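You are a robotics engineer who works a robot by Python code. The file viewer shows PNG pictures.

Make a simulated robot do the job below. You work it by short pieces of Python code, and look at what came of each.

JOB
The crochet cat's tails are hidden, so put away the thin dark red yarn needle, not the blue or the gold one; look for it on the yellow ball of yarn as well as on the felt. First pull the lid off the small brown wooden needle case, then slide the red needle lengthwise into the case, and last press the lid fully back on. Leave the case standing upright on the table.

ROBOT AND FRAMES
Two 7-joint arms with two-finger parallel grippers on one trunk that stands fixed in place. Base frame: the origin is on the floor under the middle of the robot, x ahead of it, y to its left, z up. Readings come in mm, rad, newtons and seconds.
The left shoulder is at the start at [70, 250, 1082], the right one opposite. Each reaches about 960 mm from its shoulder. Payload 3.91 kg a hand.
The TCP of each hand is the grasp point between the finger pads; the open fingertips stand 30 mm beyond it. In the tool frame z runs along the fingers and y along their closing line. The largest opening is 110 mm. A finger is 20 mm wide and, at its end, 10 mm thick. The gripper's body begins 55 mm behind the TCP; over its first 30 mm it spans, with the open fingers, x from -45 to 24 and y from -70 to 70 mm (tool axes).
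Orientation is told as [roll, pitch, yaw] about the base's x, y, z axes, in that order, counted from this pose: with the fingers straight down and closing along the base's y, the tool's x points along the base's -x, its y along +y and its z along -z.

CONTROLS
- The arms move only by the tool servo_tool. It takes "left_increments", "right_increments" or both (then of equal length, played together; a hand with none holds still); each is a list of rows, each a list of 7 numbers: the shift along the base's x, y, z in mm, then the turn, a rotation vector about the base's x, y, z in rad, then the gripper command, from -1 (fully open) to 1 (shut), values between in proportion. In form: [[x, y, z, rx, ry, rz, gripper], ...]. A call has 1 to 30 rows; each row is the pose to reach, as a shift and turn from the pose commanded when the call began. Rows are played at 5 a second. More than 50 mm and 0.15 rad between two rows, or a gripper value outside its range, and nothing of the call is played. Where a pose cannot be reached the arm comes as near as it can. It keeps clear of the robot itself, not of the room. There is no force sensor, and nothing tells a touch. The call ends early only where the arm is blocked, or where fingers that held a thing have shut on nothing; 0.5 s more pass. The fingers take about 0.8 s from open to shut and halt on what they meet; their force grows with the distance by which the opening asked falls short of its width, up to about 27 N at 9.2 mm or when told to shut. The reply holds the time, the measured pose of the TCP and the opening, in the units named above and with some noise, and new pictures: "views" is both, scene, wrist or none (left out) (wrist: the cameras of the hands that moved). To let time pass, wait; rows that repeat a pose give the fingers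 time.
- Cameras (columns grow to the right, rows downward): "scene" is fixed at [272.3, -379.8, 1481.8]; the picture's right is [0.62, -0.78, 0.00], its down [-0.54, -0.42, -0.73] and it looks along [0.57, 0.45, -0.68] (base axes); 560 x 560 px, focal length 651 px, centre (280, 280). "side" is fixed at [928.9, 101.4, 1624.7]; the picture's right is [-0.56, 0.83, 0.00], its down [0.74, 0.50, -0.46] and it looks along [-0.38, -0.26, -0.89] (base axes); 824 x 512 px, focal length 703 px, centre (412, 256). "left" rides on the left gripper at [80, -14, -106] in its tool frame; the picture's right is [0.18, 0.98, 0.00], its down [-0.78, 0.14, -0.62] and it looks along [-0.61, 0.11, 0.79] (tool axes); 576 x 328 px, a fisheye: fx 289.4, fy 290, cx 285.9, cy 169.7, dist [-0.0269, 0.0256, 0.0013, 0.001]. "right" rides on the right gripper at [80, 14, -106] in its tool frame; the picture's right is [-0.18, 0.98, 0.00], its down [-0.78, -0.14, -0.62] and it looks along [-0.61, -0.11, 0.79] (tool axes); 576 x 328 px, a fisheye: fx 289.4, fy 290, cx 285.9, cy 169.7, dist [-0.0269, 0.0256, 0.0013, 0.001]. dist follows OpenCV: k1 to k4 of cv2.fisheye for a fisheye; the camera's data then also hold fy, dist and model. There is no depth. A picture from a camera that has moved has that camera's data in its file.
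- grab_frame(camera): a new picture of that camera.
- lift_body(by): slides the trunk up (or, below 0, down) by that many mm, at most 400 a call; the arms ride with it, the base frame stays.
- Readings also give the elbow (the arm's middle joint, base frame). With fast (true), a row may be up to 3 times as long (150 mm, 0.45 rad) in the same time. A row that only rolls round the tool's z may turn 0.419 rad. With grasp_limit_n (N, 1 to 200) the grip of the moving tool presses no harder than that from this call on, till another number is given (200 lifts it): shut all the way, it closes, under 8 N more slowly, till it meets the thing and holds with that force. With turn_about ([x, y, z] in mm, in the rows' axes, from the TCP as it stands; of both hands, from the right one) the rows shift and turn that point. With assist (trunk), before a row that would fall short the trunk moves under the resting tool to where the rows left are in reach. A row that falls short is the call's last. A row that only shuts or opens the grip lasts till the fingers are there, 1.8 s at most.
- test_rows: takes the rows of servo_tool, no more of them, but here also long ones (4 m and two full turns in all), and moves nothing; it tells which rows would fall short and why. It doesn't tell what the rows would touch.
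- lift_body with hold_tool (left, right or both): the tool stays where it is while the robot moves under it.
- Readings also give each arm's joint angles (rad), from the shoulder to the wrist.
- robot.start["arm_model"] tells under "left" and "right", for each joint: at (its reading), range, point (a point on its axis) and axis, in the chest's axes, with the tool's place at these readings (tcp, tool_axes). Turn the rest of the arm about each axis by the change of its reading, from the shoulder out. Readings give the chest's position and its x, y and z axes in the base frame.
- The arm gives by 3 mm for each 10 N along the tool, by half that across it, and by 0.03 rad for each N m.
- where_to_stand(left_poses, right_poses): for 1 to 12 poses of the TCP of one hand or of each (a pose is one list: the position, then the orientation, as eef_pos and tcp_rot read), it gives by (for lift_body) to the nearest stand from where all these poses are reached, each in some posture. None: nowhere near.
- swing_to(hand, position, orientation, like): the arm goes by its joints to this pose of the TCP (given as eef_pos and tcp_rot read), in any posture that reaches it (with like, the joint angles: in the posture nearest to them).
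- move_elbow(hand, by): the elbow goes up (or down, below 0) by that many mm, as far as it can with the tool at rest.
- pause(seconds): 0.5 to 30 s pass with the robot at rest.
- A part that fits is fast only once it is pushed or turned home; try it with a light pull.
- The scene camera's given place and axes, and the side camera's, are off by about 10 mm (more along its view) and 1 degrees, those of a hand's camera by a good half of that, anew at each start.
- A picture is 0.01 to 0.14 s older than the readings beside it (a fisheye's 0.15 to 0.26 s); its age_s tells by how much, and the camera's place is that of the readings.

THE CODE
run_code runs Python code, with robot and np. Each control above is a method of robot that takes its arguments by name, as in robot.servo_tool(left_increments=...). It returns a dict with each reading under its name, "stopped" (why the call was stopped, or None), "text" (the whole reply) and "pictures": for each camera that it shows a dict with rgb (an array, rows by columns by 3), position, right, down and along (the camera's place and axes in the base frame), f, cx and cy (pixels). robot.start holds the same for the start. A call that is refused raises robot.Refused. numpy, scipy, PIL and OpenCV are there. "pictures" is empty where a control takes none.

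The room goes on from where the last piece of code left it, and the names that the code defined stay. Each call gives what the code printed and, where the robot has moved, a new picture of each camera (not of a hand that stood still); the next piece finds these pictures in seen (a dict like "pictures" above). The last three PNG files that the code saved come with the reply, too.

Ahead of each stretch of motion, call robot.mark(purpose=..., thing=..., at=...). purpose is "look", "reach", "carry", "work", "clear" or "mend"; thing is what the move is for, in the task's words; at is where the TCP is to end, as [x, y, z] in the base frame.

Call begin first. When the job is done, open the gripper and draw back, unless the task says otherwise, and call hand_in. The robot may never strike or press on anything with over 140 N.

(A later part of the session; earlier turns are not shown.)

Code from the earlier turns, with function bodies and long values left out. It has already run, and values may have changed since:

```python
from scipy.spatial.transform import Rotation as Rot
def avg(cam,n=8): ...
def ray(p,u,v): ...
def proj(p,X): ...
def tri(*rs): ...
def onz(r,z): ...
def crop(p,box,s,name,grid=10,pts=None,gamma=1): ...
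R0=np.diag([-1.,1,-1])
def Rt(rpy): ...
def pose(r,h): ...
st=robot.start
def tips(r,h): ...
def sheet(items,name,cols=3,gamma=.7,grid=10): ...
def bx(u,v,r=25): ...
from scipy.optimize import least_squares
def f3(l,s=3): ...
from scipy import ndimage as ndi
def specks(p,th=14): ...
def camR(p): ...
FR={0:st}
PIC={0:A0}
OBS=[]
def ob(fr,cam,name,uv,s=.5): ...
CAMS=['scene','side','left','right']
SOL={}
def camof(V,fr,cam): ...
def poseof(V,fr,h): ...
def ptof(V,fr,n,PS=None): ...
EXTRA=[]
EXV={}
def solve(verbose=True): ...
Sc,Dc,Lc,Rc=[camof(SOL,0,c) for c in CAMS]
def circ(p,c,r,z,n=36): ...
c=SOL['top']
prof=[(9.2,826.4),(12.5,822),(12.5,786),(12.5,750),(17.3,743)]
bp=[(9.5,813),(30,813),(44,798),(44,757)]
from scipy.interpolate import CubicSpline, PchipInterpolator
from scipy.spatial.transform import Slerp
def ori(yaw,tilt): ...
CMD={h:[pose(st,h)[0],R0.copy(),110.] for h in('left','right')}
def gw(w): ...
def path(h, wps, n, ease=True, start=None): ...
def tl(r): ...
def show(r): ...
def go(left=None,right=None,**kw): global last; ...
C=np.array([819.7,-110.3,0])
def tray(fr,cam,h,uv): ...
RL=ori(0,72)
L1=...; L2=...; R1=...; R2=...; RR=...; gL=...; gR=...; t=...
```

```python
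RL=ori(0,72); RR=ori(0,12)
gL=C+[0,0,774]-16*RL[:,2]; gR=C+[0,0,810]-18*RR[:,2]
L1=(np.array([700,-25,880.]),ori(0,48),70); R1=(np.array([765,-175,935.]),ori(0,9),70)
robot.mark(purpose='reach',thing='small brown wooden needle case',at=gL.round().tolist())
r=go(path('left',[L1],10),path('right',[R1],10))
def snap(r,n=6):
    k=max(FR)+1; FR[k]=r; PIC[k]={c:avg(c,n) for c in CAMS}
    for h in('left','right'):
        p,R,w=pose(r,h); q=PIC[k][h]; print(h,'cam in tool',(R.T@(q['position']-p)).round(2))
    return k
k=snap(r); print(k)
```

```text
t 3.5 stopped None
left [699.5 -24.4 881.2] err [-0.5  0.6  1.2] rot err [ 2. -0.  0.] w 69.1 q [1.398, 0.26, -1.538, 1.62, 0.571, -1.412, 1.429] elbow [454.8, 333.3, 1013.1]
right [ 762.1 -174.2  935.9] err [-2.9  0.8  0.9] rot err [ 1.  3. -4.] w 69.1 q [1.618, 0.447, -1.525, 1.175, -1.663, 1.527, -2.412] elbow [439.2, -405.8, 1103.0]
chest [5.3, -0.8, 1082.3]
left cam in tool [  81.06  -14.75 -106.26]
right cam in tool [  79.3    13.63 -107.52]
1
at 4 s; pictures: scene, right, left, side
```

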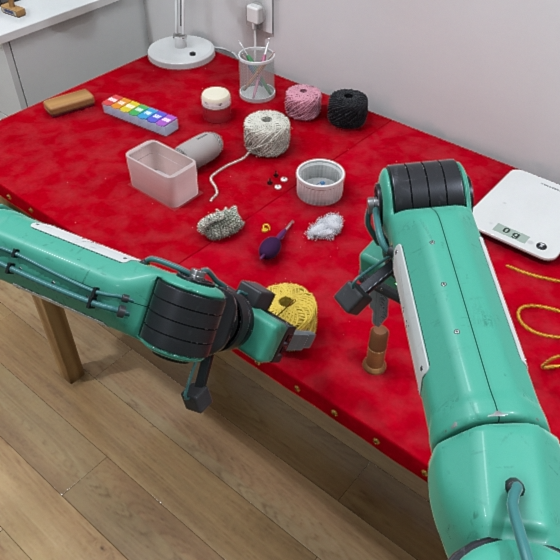

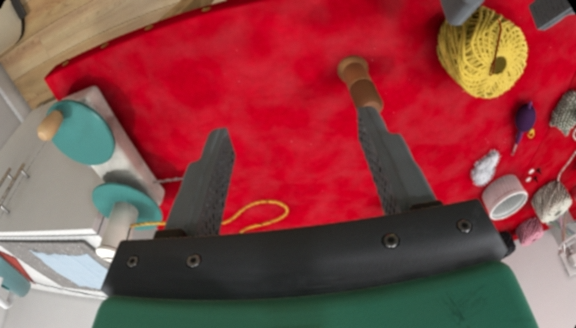

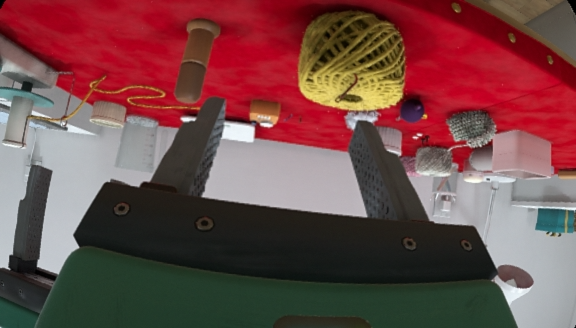

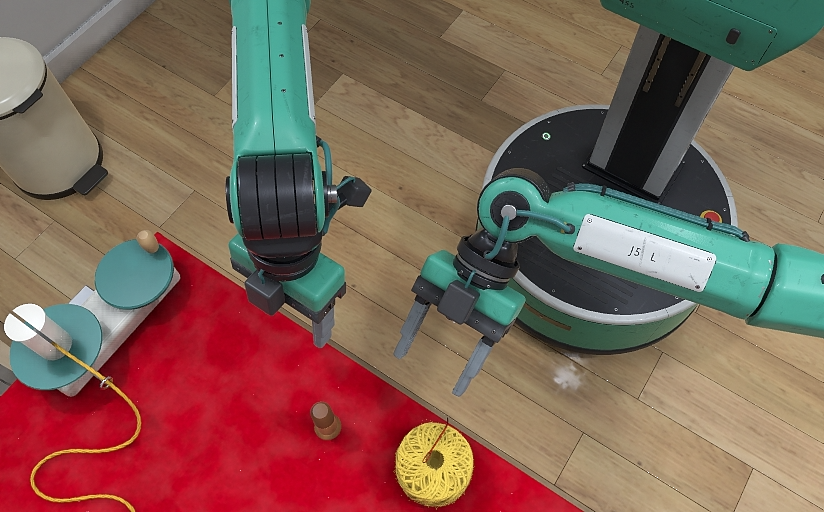

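```python
print(t.keys()); print(r['text'])
def tipsV(fr,h,V=None):
    V=V or SOL
    return [ptof(V,fr,('f',h,sx,sy)) for sx in(-1,1) for sy in(-1,1)]
def allpts(fr,c):
    p=camof(SOL,fr,c); X=tipsV(fr,'left')+tipsV(fr,'right')+[v for n,v in SOL.items() if isinstance(n,str) and len(v)==3]
    return [proj(p,x) for x in X]
Q=PIC[1]
sheet([(Q['left'],(160,10,260,130),7,allpts(1,'left')),(Q['left'],(300,35,400,155),7,allpts(1,'left')),(Q['left'],(440,0,576,80),4,allpts(1,'left'))],'a.png')
sheet([(Q['right'],(320,45,410,145),7,allpts(1,'right')),(Q['right'],(440,0,530,100),7,allpts(1,'right')),(Q['right'],(30,0,245,175),3,allpts(1,'right'))],'b.png')
sheet([(Q['side'],(385,320,485,410),8,allpts(1,'side')),(Q['side'],bx(322,330,25),10,allpts(1,'side')),(Q['scene'],(280,290,400,360),5,allpts(1,'scene'))],'c.png')
```

```text
dict_keys(['stopped', 'text', 'every row is in reach', 'pictures'])
time: 3.5
left_eef_pos: [699.5, -24.4, 881.2]
left_tcp_rot: [0.003, -0.838, -0.002]
left_width: 69.1
left_joint angles: [1.398, 0.26, -1.538, 1.62, 0.571, -1.412, 1.429]
left_elbow: [454.8, 333.3, 1013.1]
right_eef_pos: [762.1, -174.2, 935.9]
right_tcp_rot: [0.001, -0.154, -0.004]
right_width: 69.1
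right_joint angles: [1.618, 0.447, -1.525, 1.175, -1.663, 1.527, -2.412]
right_elbow: [439.2, -405.8, 1103.0]
left joints allow a turn about the tool's z of: [5.061, -2.443]
right joints allow a turn about the tool's z of: [5.411, -0.524]
trunk travel left (down, up): [-517.0, 423.0]
chest position: [5.3, -0.8, 1082.3]
chest axes: [[1.0, 0.0, -0.0048], [0.0, 1.0, 0.0005], [0.0048, -0.0005, 1.0]]
at 4 s; pictures: b.png
```

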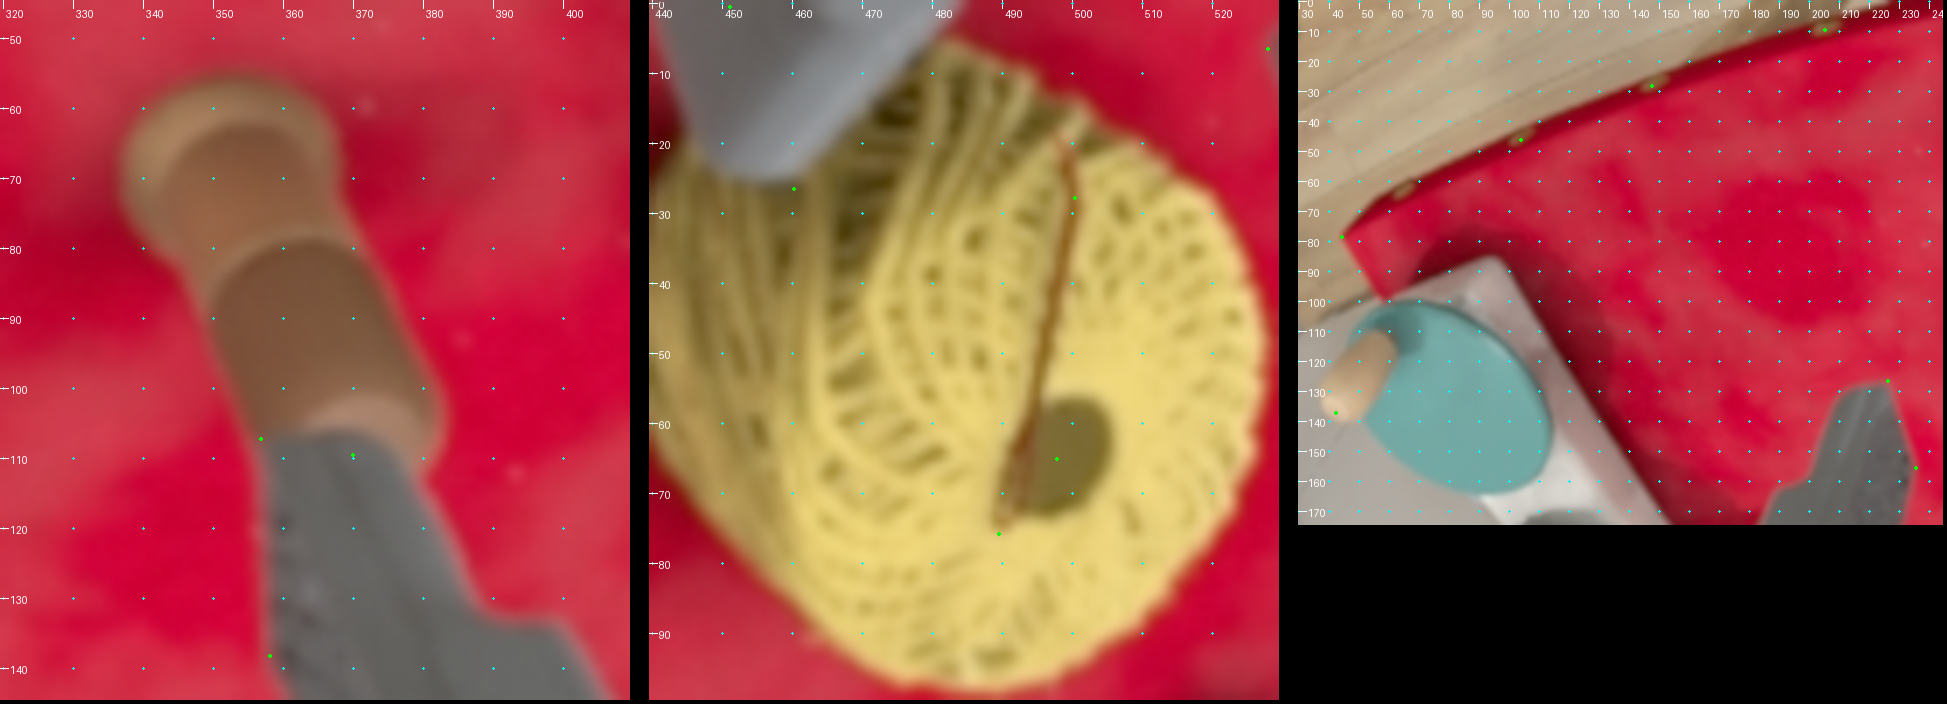

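```python
sheet([(Q['left'],(160,10,260,130),8,allpts(1,'left')),(Q['left'],(300,35,400,155),8,allpts(1,'left'))],'a.png')
sheet([(Q['side'],(385,320,485,410),8,allpts(1,'side')),(Q['side'],bx(322,330,25),10,allpts(1,'side')),(Q['scene'],(280,290,400,360),7,allpts(1,'scene')),(Q['left'],(440,0,576,80),6,allpts(1,'left'))],'c.png',cols=2)
```

```text
at 4 s; pictures: a.png, c.png
```

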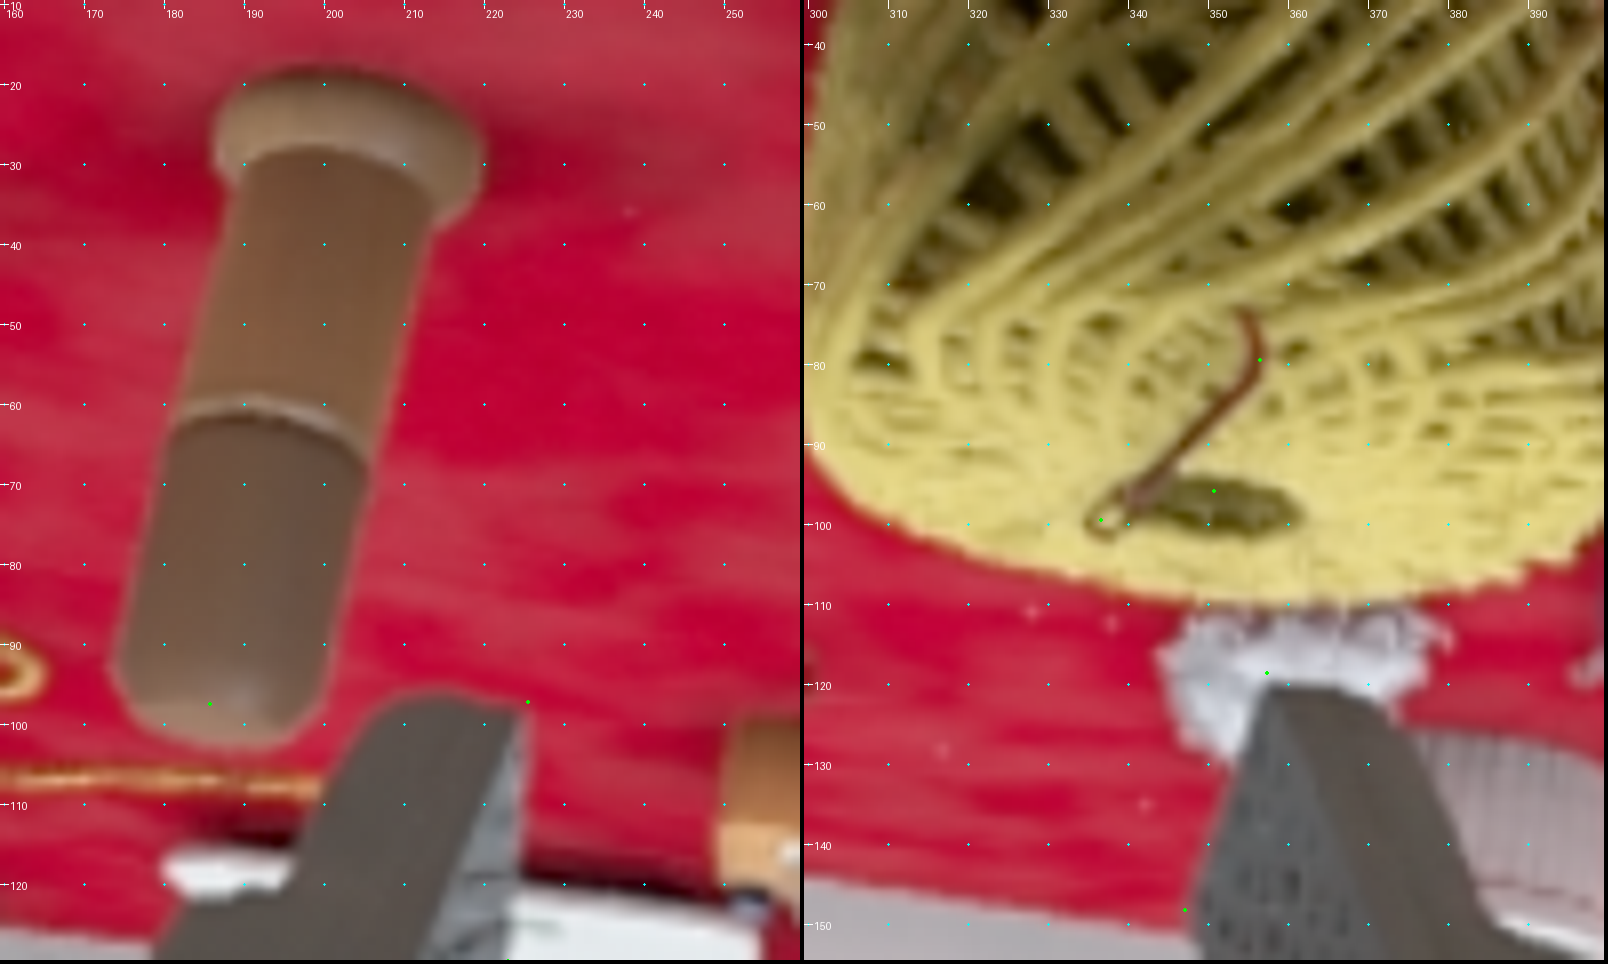

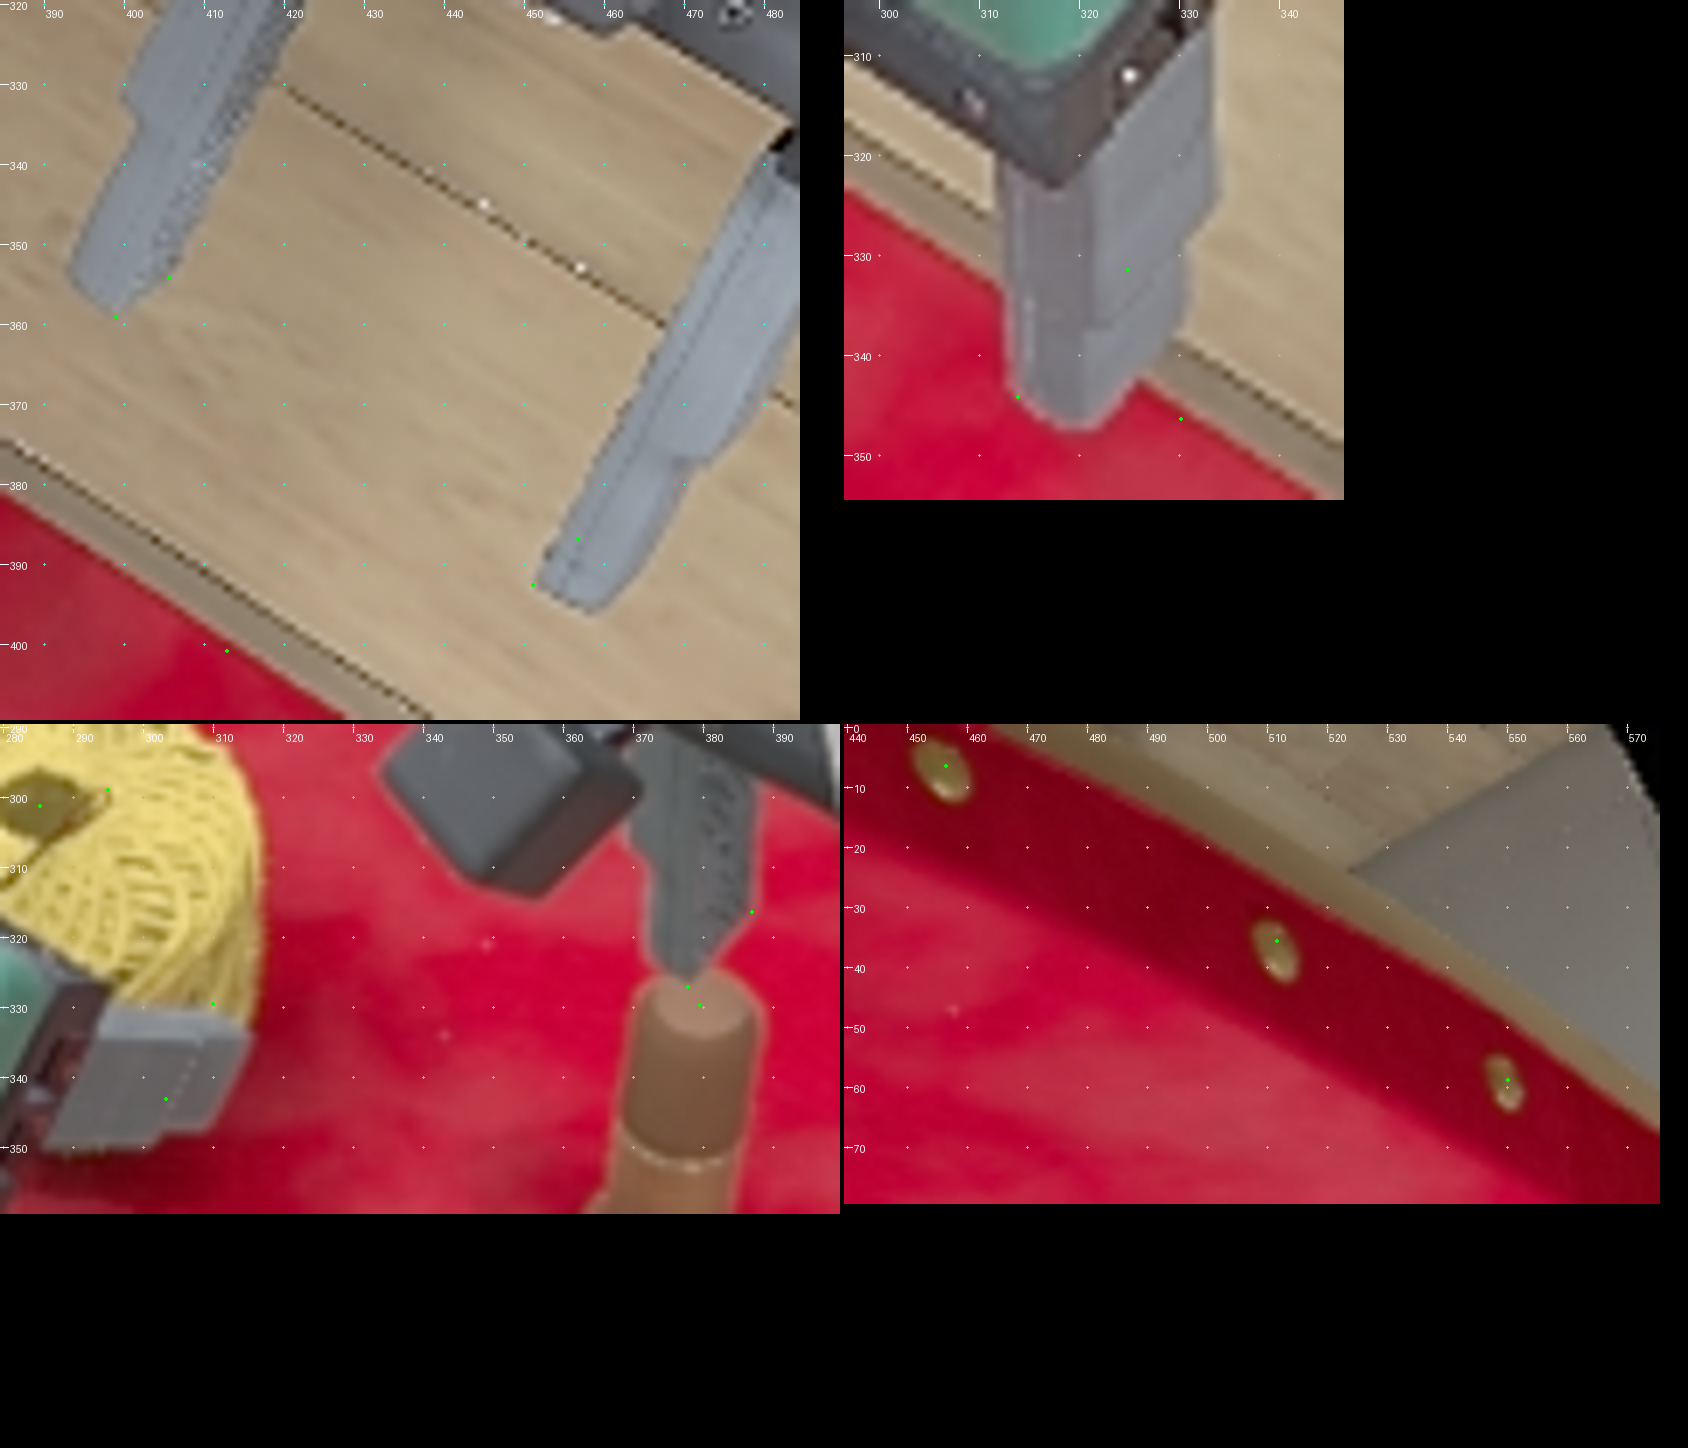

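```python
for cam,l in {'left':[('left',1,-1,225.8,98),('left',1,1,357.5,119.5),('left',-1,1,347.5,149)],
 'right':[('right',1,1,356.5,106.7),('right',1,-1,226.3,127),('right',-1,-1,235.7,155.5)],
 'side':[('left',-1,-1,399,359.2),('left',1,-1,405.6,354.2),('left',-1,1,451,392.5),('right',-1,1,312.8,344)],
 'scene':[('right',1,1,377.8,327),('right',-1,1,387,316)]}.items():
    for h,sx,sy,u,v in l: ob(1,cam,('f',h,sx,sy),(u,v),.6)
for n,uv,s in[('top',(186,100),.6),('hole',(351.5,97.7),.6),('eye',(336.3,101.5),.7),('bend',(356.3,80),.7),('tip',(353.8,73),1),('st-2',(455.9,7.3),.4),('st-1',(511.5,37.2),.4),('st0',(549.7,59.2),.4)]: ob(1,'left',n,uv,s)
for n,uv,s in[('hole',(497.7,64.7),.6),('eye',(489.7,75),.7),('bend',(500.3,28),.7),('tip',(498,18.5),1),('st-9',(104,45.5),.5),('st-8',(148.3,27.5),.5),('st-7',(206,8.5),.6),('corner',(43.7,78.3),.7),('knob',(42,136),1)]: ob(1,'right',n,uv,s)
ob(0,'side','tip',(447,416.5),.7);ob(0,'scene','tip',(270.7,325),1)
MNT={'left':np.array([80,-14,-106.]),'right':np.array([80,14,-106.])}
def fuse(k):
    r=dict(FR[k])
    for h in('left','right'):
        p,R,w=pose(r,h); r[h+'_eef_pos']=(p+PIC[k][h]['position']-R@MNT[h])/2
    FR[k]=r
fuse(0);fuse(1)
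def samp(p,uv): 
    uv=np.atleast_2d(uv); return np.stack([ndi.map_coordinates(p['rgbf'][...,c],[uv[:,1],uv[:,0]],order=1) for c in range(3)],1)
def edge(p,uv,n,Lh=3.5):
    ts=np.linspace(-Lh,Lh,29); 
    for it in range(2):
        c=samp(p,uv+ts[:,None]*n); a,b=c[:3].mean(0),c[-3:].mean(0)
        f=np.clip((c-a)@(b-a)/max((b-a)@(b-a),1e-6),0,1); uv=uv+n*(Lh-np.trapezoid(f,ts))
    return uv,np.linalg.norm(b-a)
def sil(fr,cam,c,r,zs,sides=(-1,1)):
    p=camof(SOL,fr,cam); out=[]
    d=np.array(c[:2])-p['position'][:2]; Dn=np.linalg.norm(d); d/=Dn; nn=np.array([-d[1],d[0]])
    for s in sides:
        q=np.array(c[:2])+r*(s*nn*np.sqrt(1-(r/Dn)**2)-d*r/Dn)
        for z in zs:
            u=proj(p,[*q,z]); tt=proj(p,[*q,z+1])-u; n=np.array([-tt[1],tt[0]])/np.linalg.norm(tt)
            e,cn=edge(p,u,n)
            if cn>30: out.append((fr,cam,e))
    return out
SIL=[]
for fr,cam,zs in[(0,'scene',[772,782,802,812]),(0,'side',[802,812]),(1,'left',[768,778,788,800,810,817]),(1,'right',[775,788,800,810])]: SIL+=sil(fr,cam,C,12.5,zs)
EXV['case']=np.array([819.7,-110.3,12.5,794,757.5])
RING=[(1,'left',(191.5,61.3),3),(1,'left',(200,27.7),4),(1,'right',(359,79.3),3),(1,'right',(351,62.7),4),(0,'scene',(376,351.4),3),(0,'scene',(374,368.3),4)]
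def hit(o,d,c,r):
    a=d[:2]@d[:2]; m=o[:2]-c[:2]; b=m@d[:2]; return o+d*(-b-np.sqrt(max(b*b-a*(m@m-r*r),0)))/a
def exCase(V,Cm):
    c=V['case']; r=list((V['top'][:2]-c[:2])/.05)
    for fr,cam,uv in SIL:
        p=Cm[(fr,cam)]; o,d=ray(p,*uv); m=c[:2]-o[:2]
        r.append((abs(m[0]*d[1]-m[1]*d[0])/np.hypot(*d[:2])-c[2])/np.linalg.norm(V['top']-o)*p['f']/.5)
    for fr,cam,uv,i in RING:
        p=Cm[(fr,cam)]; r.append((hit(*ray(p,*uv),c,c[2])[2]-c[i])/.6)
    return np.array(r)
EXTRA[:]=[exCase]
import inspect
ESIG=np.array([.7,.7,.7,2.5,2.5,2.5])
def solve(verbose=True,showk=None):
    V={c:np.zeros(6) for c in CAMS}; V['geo']=np.array([10,0,30,22,28,55,-62.])
    for h in('left','right'): V[('bias',h)]=np.zeros(3)
    frs=sorted({o[0] for o in OBS}|{o[0] for o in SIL})
    for fr in frs:
        for h in('left','right'): V[('e',fr,h)]=np.zeros(6)
    V.update({k:np.array(v,float) for k,v in EXV.items()})
    V.update({k:v for k,v in SOL.items() if k in V})
    for n in {o[2] for o in OBS if not isinstance(o[2],tuple)}:
        V[n]=SOL[n] if n in SOL else tri(*[ray(camof(V,o[0],o[1]),*o[3]) for o in OBS if o[2]==n])[0]
    keys=list(V); sz=np.cumsum([0]+[len(V[k]) for k in keys])
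    un=lambda x:{k:x[sz[i]:sz[i+1]] for i,k in enumerate(keys)}
    def res(x):
        V=un(x); C={(f,c):camof(V,f,c) for f in frs for c in CAMS}; PS={(f,h):poseof(V,f,h) for f in frs for h in('left','right')}
        r=[(proj(C[(f,c)],ptof(V,f,n,PS))-uv)/s for f,c,n,uv,s in OBS]
        for c in CAMS: r.append(V[c]/(np.array([9,9,9,12,12,12]) if c in('scene','side') else np.array([4,4,4,7,7,7])))
        r.append((V['geo']-[10,0,30,22,28,55,-62])/[.3,.3,.3,3,5,5,5])
        for k in V:
            if k[0]=='e' and isinstance(k,tuple): r.append(V[k]/ESIG)
            if k[0]=='bias': r.append(V[k]/.5)
            if isinstance(k,str) and k.startswith('fl'): r.append(V[k][2:]/1)
        zs=np.array([V[k][2] for k in V if isinstance(k,str) and k.startswith('st')]); r.append((zs-zs.mean())/.3)
        for f in EXTRA: r.append(f(V,C))
        return np.concatenate(r)
    o=least_squares(res,np.concatenate([V[k] for k in keys]),loss='soft_l1',f_scale=2,max_nfev=8,ftol=1e-4)
    SOL.update(un(o.x)); sd=un(np.sqrt(np.diag(np.linalg.pinv(o.jac.T@o.jac))))
    print('cost',o.cost,len(o.fun),len(o.x))
    for k in sorted(keys,key=str):
        if not(isinstance(k,str) and k[:2] in('st','fl')): print(k,SOL[k].round(1),sd[k].round(1))
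    for i,q in enumerate(OBS):
        if np.abs(o.fun[2*i:2*i+2]).max()>2: print('res',q[:3],(o.fun[2*i:2*i+2]*q[4]).round(1))
    print(o.fun[-len(SIL)-len(RING):].round(1))
np.set_printoptions(suppress=True,linewidth=160)
solve()
```

```text
cost 41.83003042945458 360 138
('bias', 'left') [ 0.  -0.1 -0.1] [0.5 0.5 0.5]
('bias', 'right') [-0.   0.1  0. ] [0.5 0.5 0.5]
('e', 0, 'left') [ 0.1 -0.3 -0.1 -0.1 -0.8 -0.8] [0.6 0.6 0.6 1.6 1.9 1.7]
('e', 0, 'right') [ 0.1  0.6  0.1  0.4 -0.1  0.3] [0.6 0.6 0.6 1.5 1.8 1.7]
('e', 1, 'left') [-0.   0.1 -0.   1.   0.8 -0.2] [0.5 0.5 0.6 1.8 2.3 1.9]
('e', 1, 'right') [-0.1 -0.4 -0.  -0.4 -0.2  0.7] [0.5 0.5 0.5 1.7 2.1 1.8]
bend [749.   20.2 815.5] [0.8 0.7 0.9]
case [ 819.8 -110.3   12.5  794.9  758.9] [0.7 0.6 0.1 1.  1. ]
corner [ 729.9 -488.4  747.9] [1.2 2.1 2.3]
eye [800.5  21.  815.2] [0.8 0.7 1. ]
geo [  9.8   0.7  30.   23.6  25.1  45.7 -64.2] [0.1 0.2 0.3 0.4 0.1 0.2 0.5]
hole [789.6  30.3 813.3] [0.8 0.7 0.9]
knob [ 764.9 -440.   838.9] [1.  1.4 1.5]
left [-7.  -2.4  2.  -0.6  2.7  2.1] [0.4 0.2 0.5 2.3 1.5 1.2]
right [ -0.4  -3.    1.7 -12.7   8.8  -5. ] [0.4 0.2 0.5 2.3 1.5 1.3]
scene [  3.6  -1.5   3.  -11.5 -12.5 -18.7] [1.7 1.3 1.8 2.1 1.8 1.6]
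side [ 4.5  2.4 14.1  0.1 -5.3  8.9] [2.1 1.8 1.6 2.5 2.4 1.5]
tip [740.6  15.6 814.5] [0.9 0.8 1. ]
top [ 819.8 -110.3  827.4] [0.7 0.6 1. ]
[ 0.5 -0.1  0.3  0.3  0.2 -0.2 -0.1 -0.1  0.3 -0.2  1.  -0.6  0.  -0.5 -0.3  0.1 -0.3 -0.1 -0.3 -0.1  0.  -0.3 -0.6 -0.3  0.9 -0.4  0.2 -0.   1.3 -0.3  0.8
  0.1 -0.3  0.  -0.4  0.6  0.8 -0.6]
at 4 s; pictures: none, as the robot has not moved
```

```python
C=np.array([819.8,-110.3,0])
OFF={'left':np.array([-.6,.2,.7]),'right':np.array([-1.8,0,1.])}
gL=C+[0,0,776]-16*RL[:,2]; gR=C+[0,0,811.5]-18*RR[:,2]
a=gL-OFF['left']; b=gR-OFF['right']
lr=path('left',[(a-60*RL[:,2]+[0,0,6],RL,48),(a,RL,44)],13)
rr=path('right',[(b-45*RR[:,2],RR,48),(b,RR,44)],13)
t=robot.test_rows(left_increments=tl(lr),right_increments=tl(rr)); print(t['text'])
if t['text'].startswith('every'):
    robot.mark(purpose='reach',thing='needle case body (left hand) and its lid (right hand)',at=gL.round().tolist())
    r=go(lr,rr); k=snap(r); fuse(k)
    def casepts(fr,cam,c=None,prof=None):
        p=camof(SOL,fr,cam); c=C if c is None else c
        return sum([circ(p,c,r_,z) for r_,z in (prof or [(9.2,827.4),(12.5,794.9),(12.5,758.9)])],[])+[proj(p,x) for x in tipsV(fr,'left')+tipsV(fr,'right')]
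    Q=PIC[k]
    crop(Q['left'],(200,50,380,260),6,'a.png',pts=casepts(k,'left'),gamma=.7)
    crop(Q['right'],(200,20,380,200),6,'b.png',pts=casepts(k,'right'),gamma=.7)
```

```text
every row is in reach
t 6.5 stopped None
left [ 805.1 -107.9  779.4] err [-0.1  2.6 -0.8] rot err [-2.  2.  4.] w 46.1 q [1.248, -0.077, -1.738, 0.979, 0.002, -1.058, 1.742] elbow [445.6, 199.0, 954.4]
right [ 815.9 -110.5  828.5] err [-2.  -0.2  0.4] rot err [-3.  4. -4.] w 45.8 q [1.482, 0.208, -1.576, 0.848, -1.752, 1.328, -2.477] elbow [462.4, -314.4, 1047.9]
chest [5.8, -1.1, 1082.3]
left cam in tool [  78.95  -16.06 -107.57]
right cam in tool [  79.64   14.79 -105.06]
at 6 s; pictures: scene, right, left, side, a.png, b.png
```

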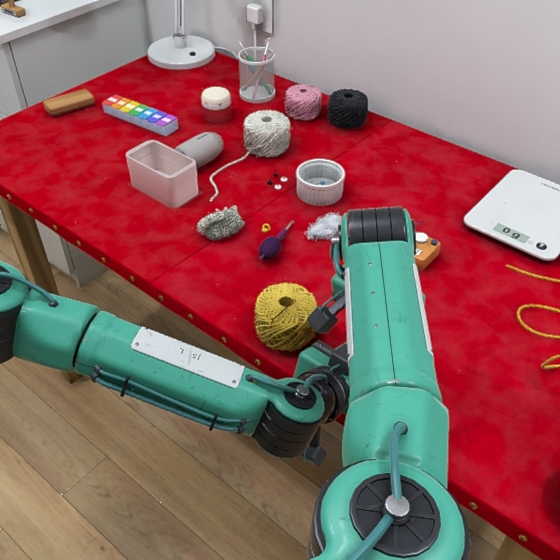

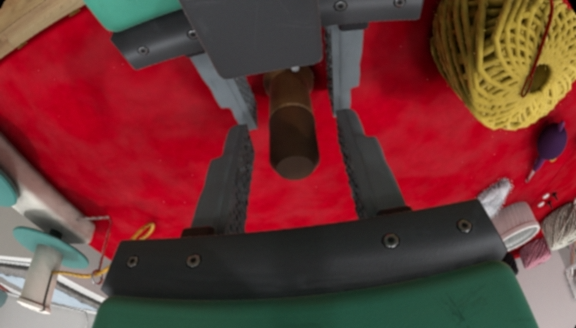

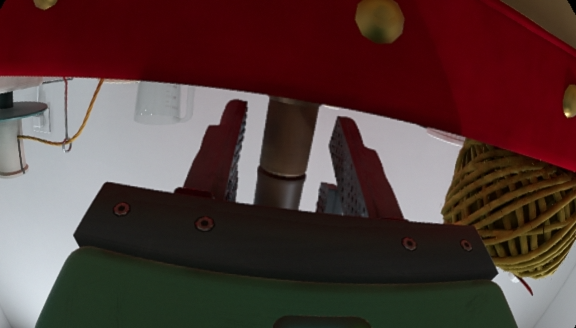

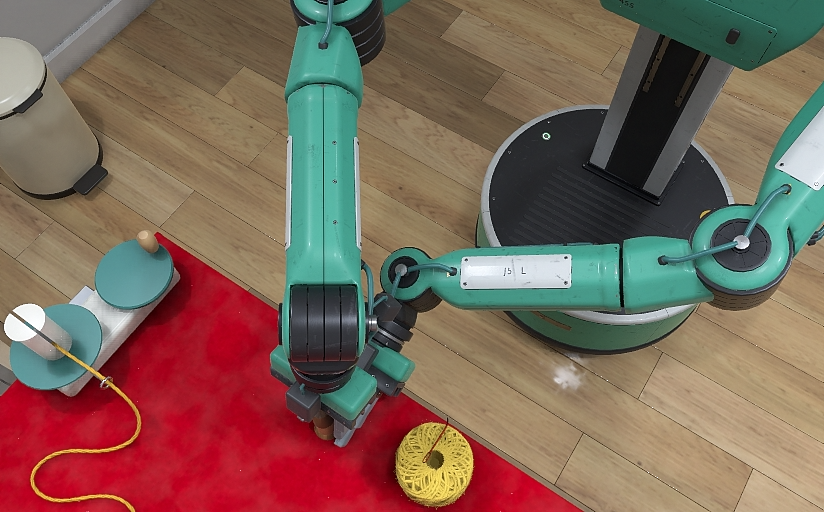

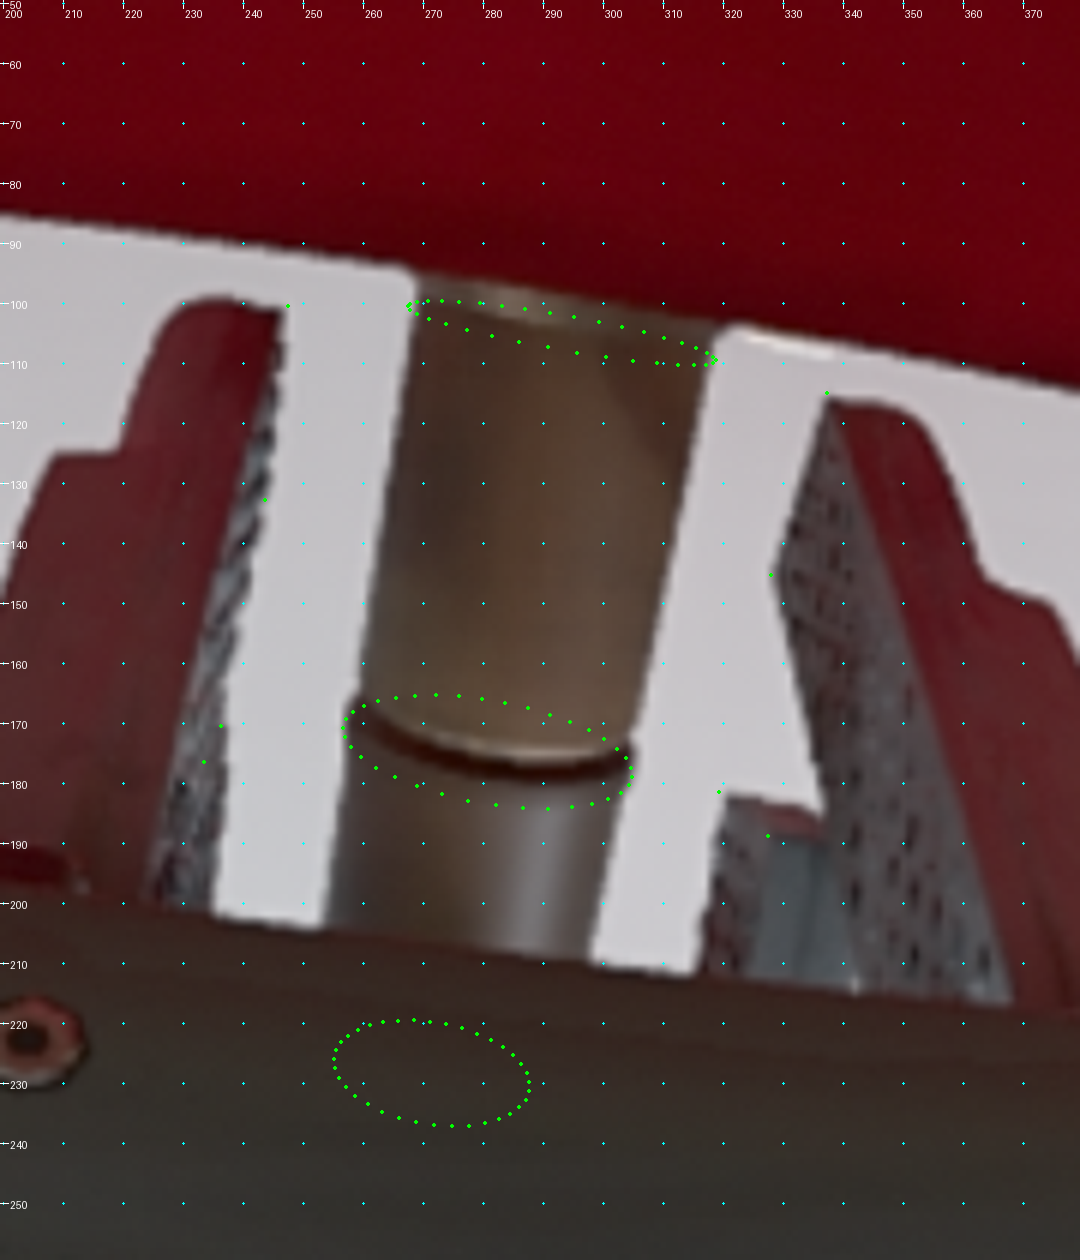

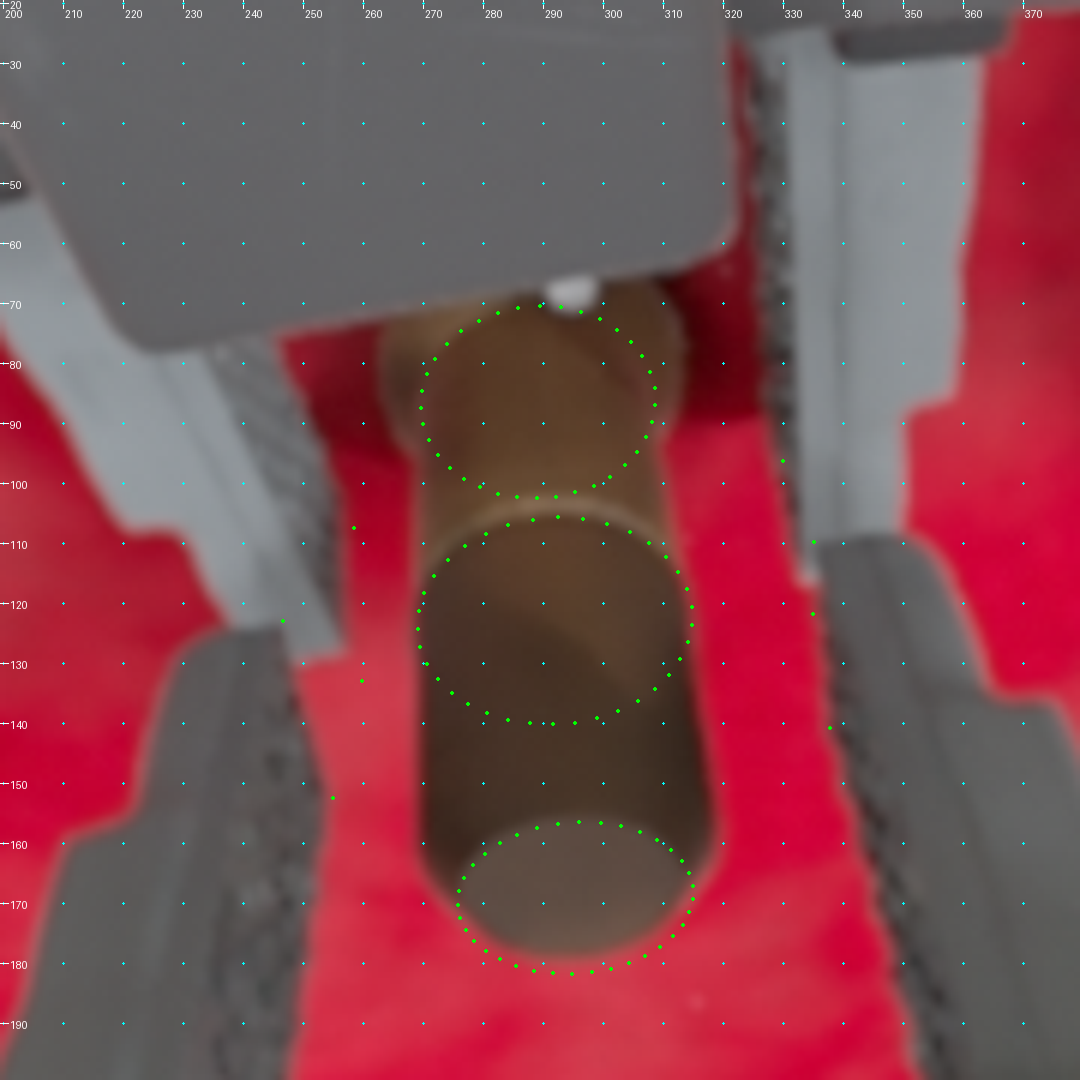

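```python
for cam,l in {'left':[('left',1,-1,247.2,101.2),('left',1,1,337.3,115.4),('left',-1,1,328.3,145.3),('right',-1,1,320.3,181.7)],
 'right':[('right',1,1,335.3,110),('right',1,-1,246.3,123.5),('right',-1,-1,254.2,152.5),('left',-1,-1,257.5,128.3),('left',1,-1,256.5,103),('left',-1,1,332.5,117.7)]}.items():
    for h,sx,sy,u,v in l: ob(2,cam,('f',h,sx,sy),(u,v),.6)
ob(2,'right','top',(294.7,167.5),.6)
SIL+=sil(2,'left',C,12.5,[766,772,778,785,801,806])+sil(2,'right',C,12.5,[775,785,800,806,812,818])
RING+=[(2,'left',(284,179.5),3),(2,'left',(293,103.7),4),(2,'right',(291,105),3)]
sheet([(Q['left'],(340,0,420,60),6,allpts(2,'left')),(Q['left'],(490,240,570,310),7,allpts(2,'left')),(Q['right'],(510,0,576,105),6,allpts(2,'right')),(Q['side'],(300,395,370,455),8,allpts(2,'side')),(Q['right'],(120,15,210,70),6,[proj(camof(SOL,2,'right'),ptof(SOL,2,('s','left',-1,j))) for j in(-2,-1,1,2)]),(Q['right'],(325,0,415,50),6,[proj(camof(SOL,2,'right'),ptof(SOL,2,('s','left',-1,j))) for j in(-2,-1,1,2)])],'a.png')
solve()
```

```text
cost 55.61737105567093 421 150
('bias', 'left') [-0.2 -0.  -0.2] [0.5 0.4 0.4]
('bias', 'right') [0.2 0.  0.2] [0.5 0.4 0.4]
('e', 0, 'left') [ 0.2  0.1 -0.1 -0.4 -1.2 -0.3] [0.6 0.6 0.6 1.6 1.8 1.6]
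('e', 0, 'right') [ 0.1  0.2  0.  -0.1 -0.1  0.4] [0.6 0.5 0.6 1.4 1.8 1.7]
('e', 1, 'left') [ 0.7  0.2 -0.4  1.6  0.7  0.2] [0.5 0.4 0.5 1.8 2.3 1.9]
('e', 1, 'right') [ 0.2 -0.5 -0.4 -0.7 -0.4  0.7] [0.5 0.5 0.5 1.7 2.1 1.8]
('e', 2, 'left') [-2.1 -0.5  0.   0.9  0.3 -0.9] [0.7 0.5 0.5 2.3 2.5 2.5]
('e', 2, 'right') [ 0.   0.4  0.8  0.3 -0.6  0.8] [0.5 0.4 0.6 2.1 2.5 2.5]
bend [749.5  20.5 815. ] [0.8 0.7 0.8]
case [ 820.7 -110.3   12.4  794.   757.8] [0.6 0.5 0.1 0.7 0.7]
corner [ 730.7 -489.3  747.3] [1.1 2.  2.3]
eye [801.2  21.3 814.7] [0.8 0.7 0.8]
geo [  9.8   0.8  29.9  23.6  25.1  45.8 -64.4] [0.1 0.1 0.3 0.3 0.1 0.2 0.5]
hole [790.2  30.6 812.8] [0.8 0.7 0.8]
knob [ 765.8 -440.7  838.6] [1.  1.3 1.5]
left [-6.9 -2.5  1.7 -0.4  2.9  2.3] [0.4 0.2 0.5 2.  1.4 1.2]
right [ -0.3  -3.    1.3 -12.8   9.2  -5.2] [0.4 0.2 0.5 2.1 1.4 1.3]
scene [  3.3  -2.    4.  -11.7 -12.7 -19.2] [1.6 1.3 1.6 1.8 1.6 1.5]
side [ 4.2  3.  15.6 -1.1 -6.3  8.6] [2.  1.8 1.4 2.4 2.4 1.5]
tip [741.1  15.8 814. ] [0.8 0.7 0.9]
top [ 820.7 -110.3  826.6] [0.6 0.5 0.7]
[ 0.7  0.   0.4  0.4  0.5  0.1  0.2  0.2  0.7  0.2  1.1 -0.5  0.4 -0.1  0.1  0.5  0.2  0.3  0.   0.2  0.3 -0.  -0.3 -0.1  1.2 -0.1  0.6  0.3  1.7  0.1  1.2
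  0.5  0.2 -0.3  0.1 -0.4 -0.2  0.  -0.1 -0.1 -0.2 -0.2 -0.4 -0.2  0.4  0.2 -0.2 -0.7 -0.6 -0.8 -0.3 -0.   0.2 -0.4 -0.3 -0.3 -0.3  0.3 -0.6  0.7  0.7 -0.3
 -0.1 -0.6  0.3]
at 6 s; pictures: a.png
```

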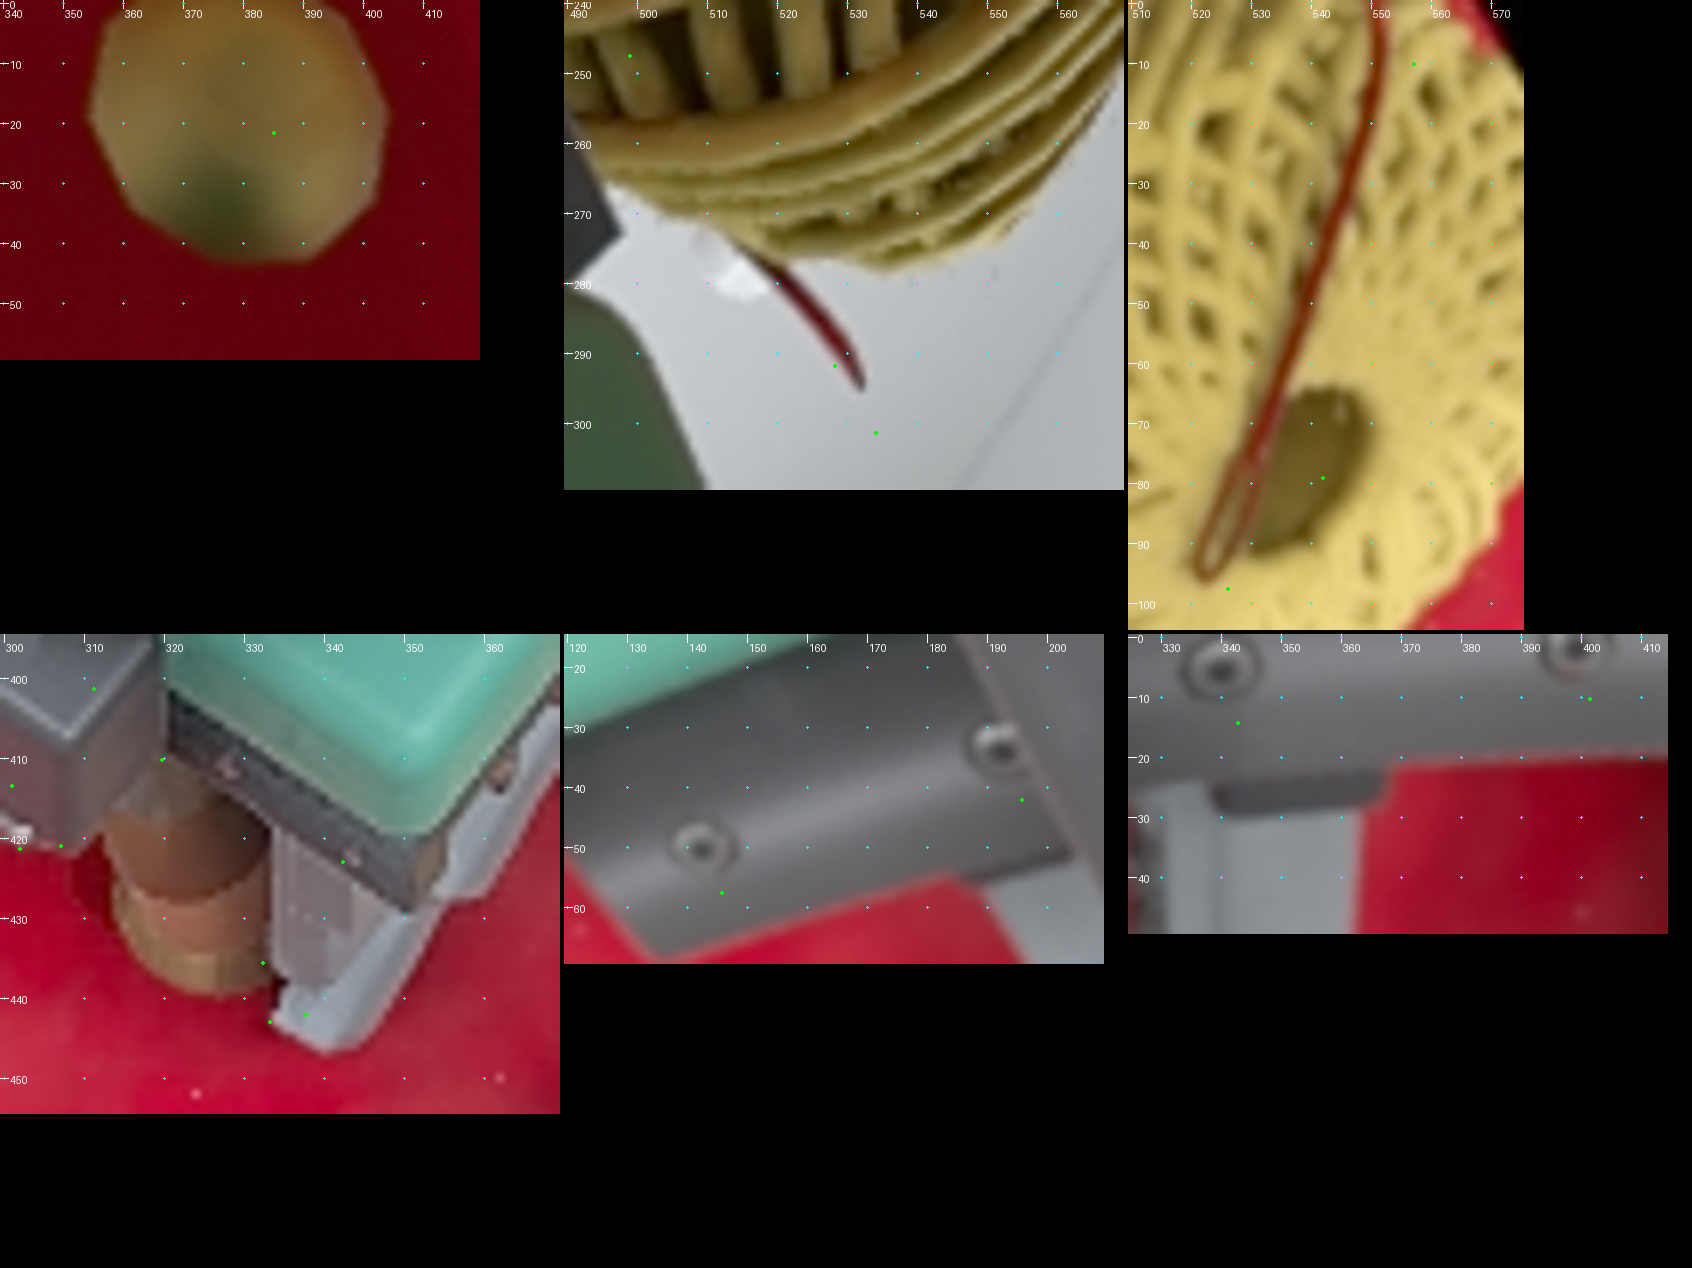

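```python
ob(2,'left','st-5',(379,19),2); ob(2,'left','tip',(532.3,295.5),1)
ob(2,'right','eye',(522,96.5),.7); ob(2,'right','hole',(538,78),.8); ob(2,'right','bend',(551.7,9),1.5)
for j,uv in zip((-2,-1,1,2),[(142.5,50),(192.3,33.7),(340,5.5),(399,2.3)]): ob(2,'right',('s','left',-1,j),uv,1)
ob(2,'side',('s','right',-1,1),(327.8,410.8));ob(2,'side',('s','right',-1,2),(343.4,421.7));ob(2,'side',('f','left',-1,1),(333,442.7),.6)
ESIG=np.array([.9,.9,.9,2.5,2.5,2.5])
solve()
for h in('left','right'):
    p,R,w=poseof(SOL,2,h); print(h,p.round(1),(p-CMD[h][0]).round(1),(Rot.from_matrix(R@CMD[h][1].T).as_rotvec()*1000).round(1))
    for z in((766,776,786) if h=='left' else (799,811,822)): print((R.T@(np.r_[SOL['case'][:2],z]-p)).round(2))
```

```text
cost 63.29325034842595 445 150
('bias', 'left') [-0.2 -0.  -0.2] [0.5 0.5 0.5]
('bias', 'right') [0.1 0.  0.1] [0.5 0.5 0.5]
('e', 0, 'left') [ 0.4  0.2 -0.3 -0.3 -0.7 -0.3] [0.7 0.7 0.7 1.6 1.8 1.6]
('e', 0, 'right') [ 0.3  0.2 -0.  -0.4  0.1  0.1] [0.6 0.6 0.7 1.4 1.7 1.6]
('e', 1, 'left') [ 0.6  0.2 -0.5  1.   0.3  0.4] [0.6 0.5 0.6 1.7 2.3 1.9]
('e', 1, 'right') [ 0.3 -0.5 -0.6 -0.7 -0.8  0.5] [0.6 0.5 0.6 1.7 2.1 1.7]
('e', 2, 'left') [-2.4 -0.5  0.2  1.2 -0.2 -1.9] [0.7 0.5 0.6 2.1 2.2 2.1]
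('e', 2, 'right') [-0.2  0.4  1.3  0.9 -0.1  1.5] [0.6 0.5 0.6 1.9 2.1 2. ]
bend [749.3  20.4 814.8] [0.8 0.7 0.8]
case [ 820.5 -110.3   12.4  794.2  757.8] [0.7 0.6 0.1 0.7 0.8]
corner [ 730.4 -489.   747.5] [1.1 2.  2.3]
eye [801.3  21.2 814.4] [0.8 0.7 0.8]
geo [  9.8   0.9  29.9  23.6  25.2  45.8 -64.5] [0.1 0.1 0.3 0.3 0.1 0.2 0.4]
hole [790.2  30.6 812.6] [0.8 0.7 0.8]
knob [ 765.5 -440.5  838.6] [1.  1.3 1.5]
left [-6.9 -2.5  1.5  0.1  2.9  2.3] [0.3 0.2 0.5 1.7 1.3 1.2]
right [ -0.2  -3.1   1.1 -12.1   9.3  -5.3] [0.3 0.2 0.5 1.6 1.3 1.3]
scene [  3.8  -2.1   4.  -12.2 -13.  -18.9] [1.7 1.4 1.7 1.8 1.7 1.5]
side [ 5.5  2.6 15.2  0.2 -5.   8.6] [2.  1.7 1.6 2.4 2.4 1.5]
tip [741.   15.9 813.7] [0.8 0.7 0.8]
top [ 820.5 -110.3  826.9] [0.7 0.6 0.8]
res (2, 'side', ('f', 'left', -1, 1)) [ 1.5 -2.2]
[ 0.7  0.1  0.5  0.5  0.4 -0.   0.1  0.1  0.7  0.2  1.  -0.5  0.4 -0.1  0.1  0.5  0.1  0.3 -0.1  0.1  0.3 -0.1 -0.4 -0.1  1.3 -0.   0.6  0.3  1.6 -0.   1.
  0.4  0.1 -0.3  0.  -0.5 -0.2  0.  -0.1 -0.1 -0.1 -0.2 -0.4 -0.2  0.3  0.2 -0.2 -0.7 -0.6 -0.8 -0.1  0.1  0.2 -0.4 -0.3 -0.3 -0.5  0.3 -0.8  0.6  0.4 -0.5
  0.2 -0.3  0.6]
left [ 802.  -109.4  780.2] [-3.2  1.1 -0. ] [-1.   1.4  2.4]
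[ 7.77 -0.9  22.01]
[-1.74 -0.91 18.9 ]
[-11.25  -0.92  15.8 ]
right [ 816.1 -109.7  829.5] [-1.7  0.6  1.4] [-2.   4.3 -2.1]
[ 1.93 -0.51 30.74]
[-0.51 -0.53 19.  ]
[-2.75 -0.56  8.23]
at 6 s; pictures: none, as the robot has not moved
```

```python
robot.mark(purpose='reach',thing='needle case body (left hand) and its lid (right hand)',at=gR.round().tolist())
lr=[[0,-.7,0,0,0,0,gw(32)],[0,-.7,0,0,0,0,1]]
rr=[[0,-.4,-.5,0,0,0,gw(34)],[0,-.4,-.5,0,0,0,1]]
r=go(lr,rr); k=snap(r); fuse(k); Q=PIC[k]; print(k)
crop(Q['left'],(200,50,380,230),6,'a.png',gamma=.7)
crop(Q['right'],(200,20,380,200),6,'b.png',gamma=.7)
GRIP={h:[np.copy(x) for x in CMD[h]] for h in CMD}
```

```text
t 7.5 stopped None
left [ 804.  -110.5  780.5] err [-1.2  0.7  0.3] rot err [-1.  4.  2.] w 24.3 q [1.248, -0.079, -1.737, 0.979, 0.003, -1.058, 1.735] elbow [447.5, 198.7, 950.0]
right [ 816.2 -109.7  827. ] err [-1.7  1.  -0.6] rot err [ 3.  5. -4.] w 25.3 q [1.482, 0.209, -1.574, 0.845, -1.749, 1.328, -2.48] elbow [462.6, -314.0, 1044.2]
chest [5.7, -1.0, 1082.3]
left cam in tool [  80.11  -14.69 -106.85]
right cam in tool [  81.85   13.81 -106.65]
3
at 8 s; pictures: scene, right, left, side, a.png, b.png
```

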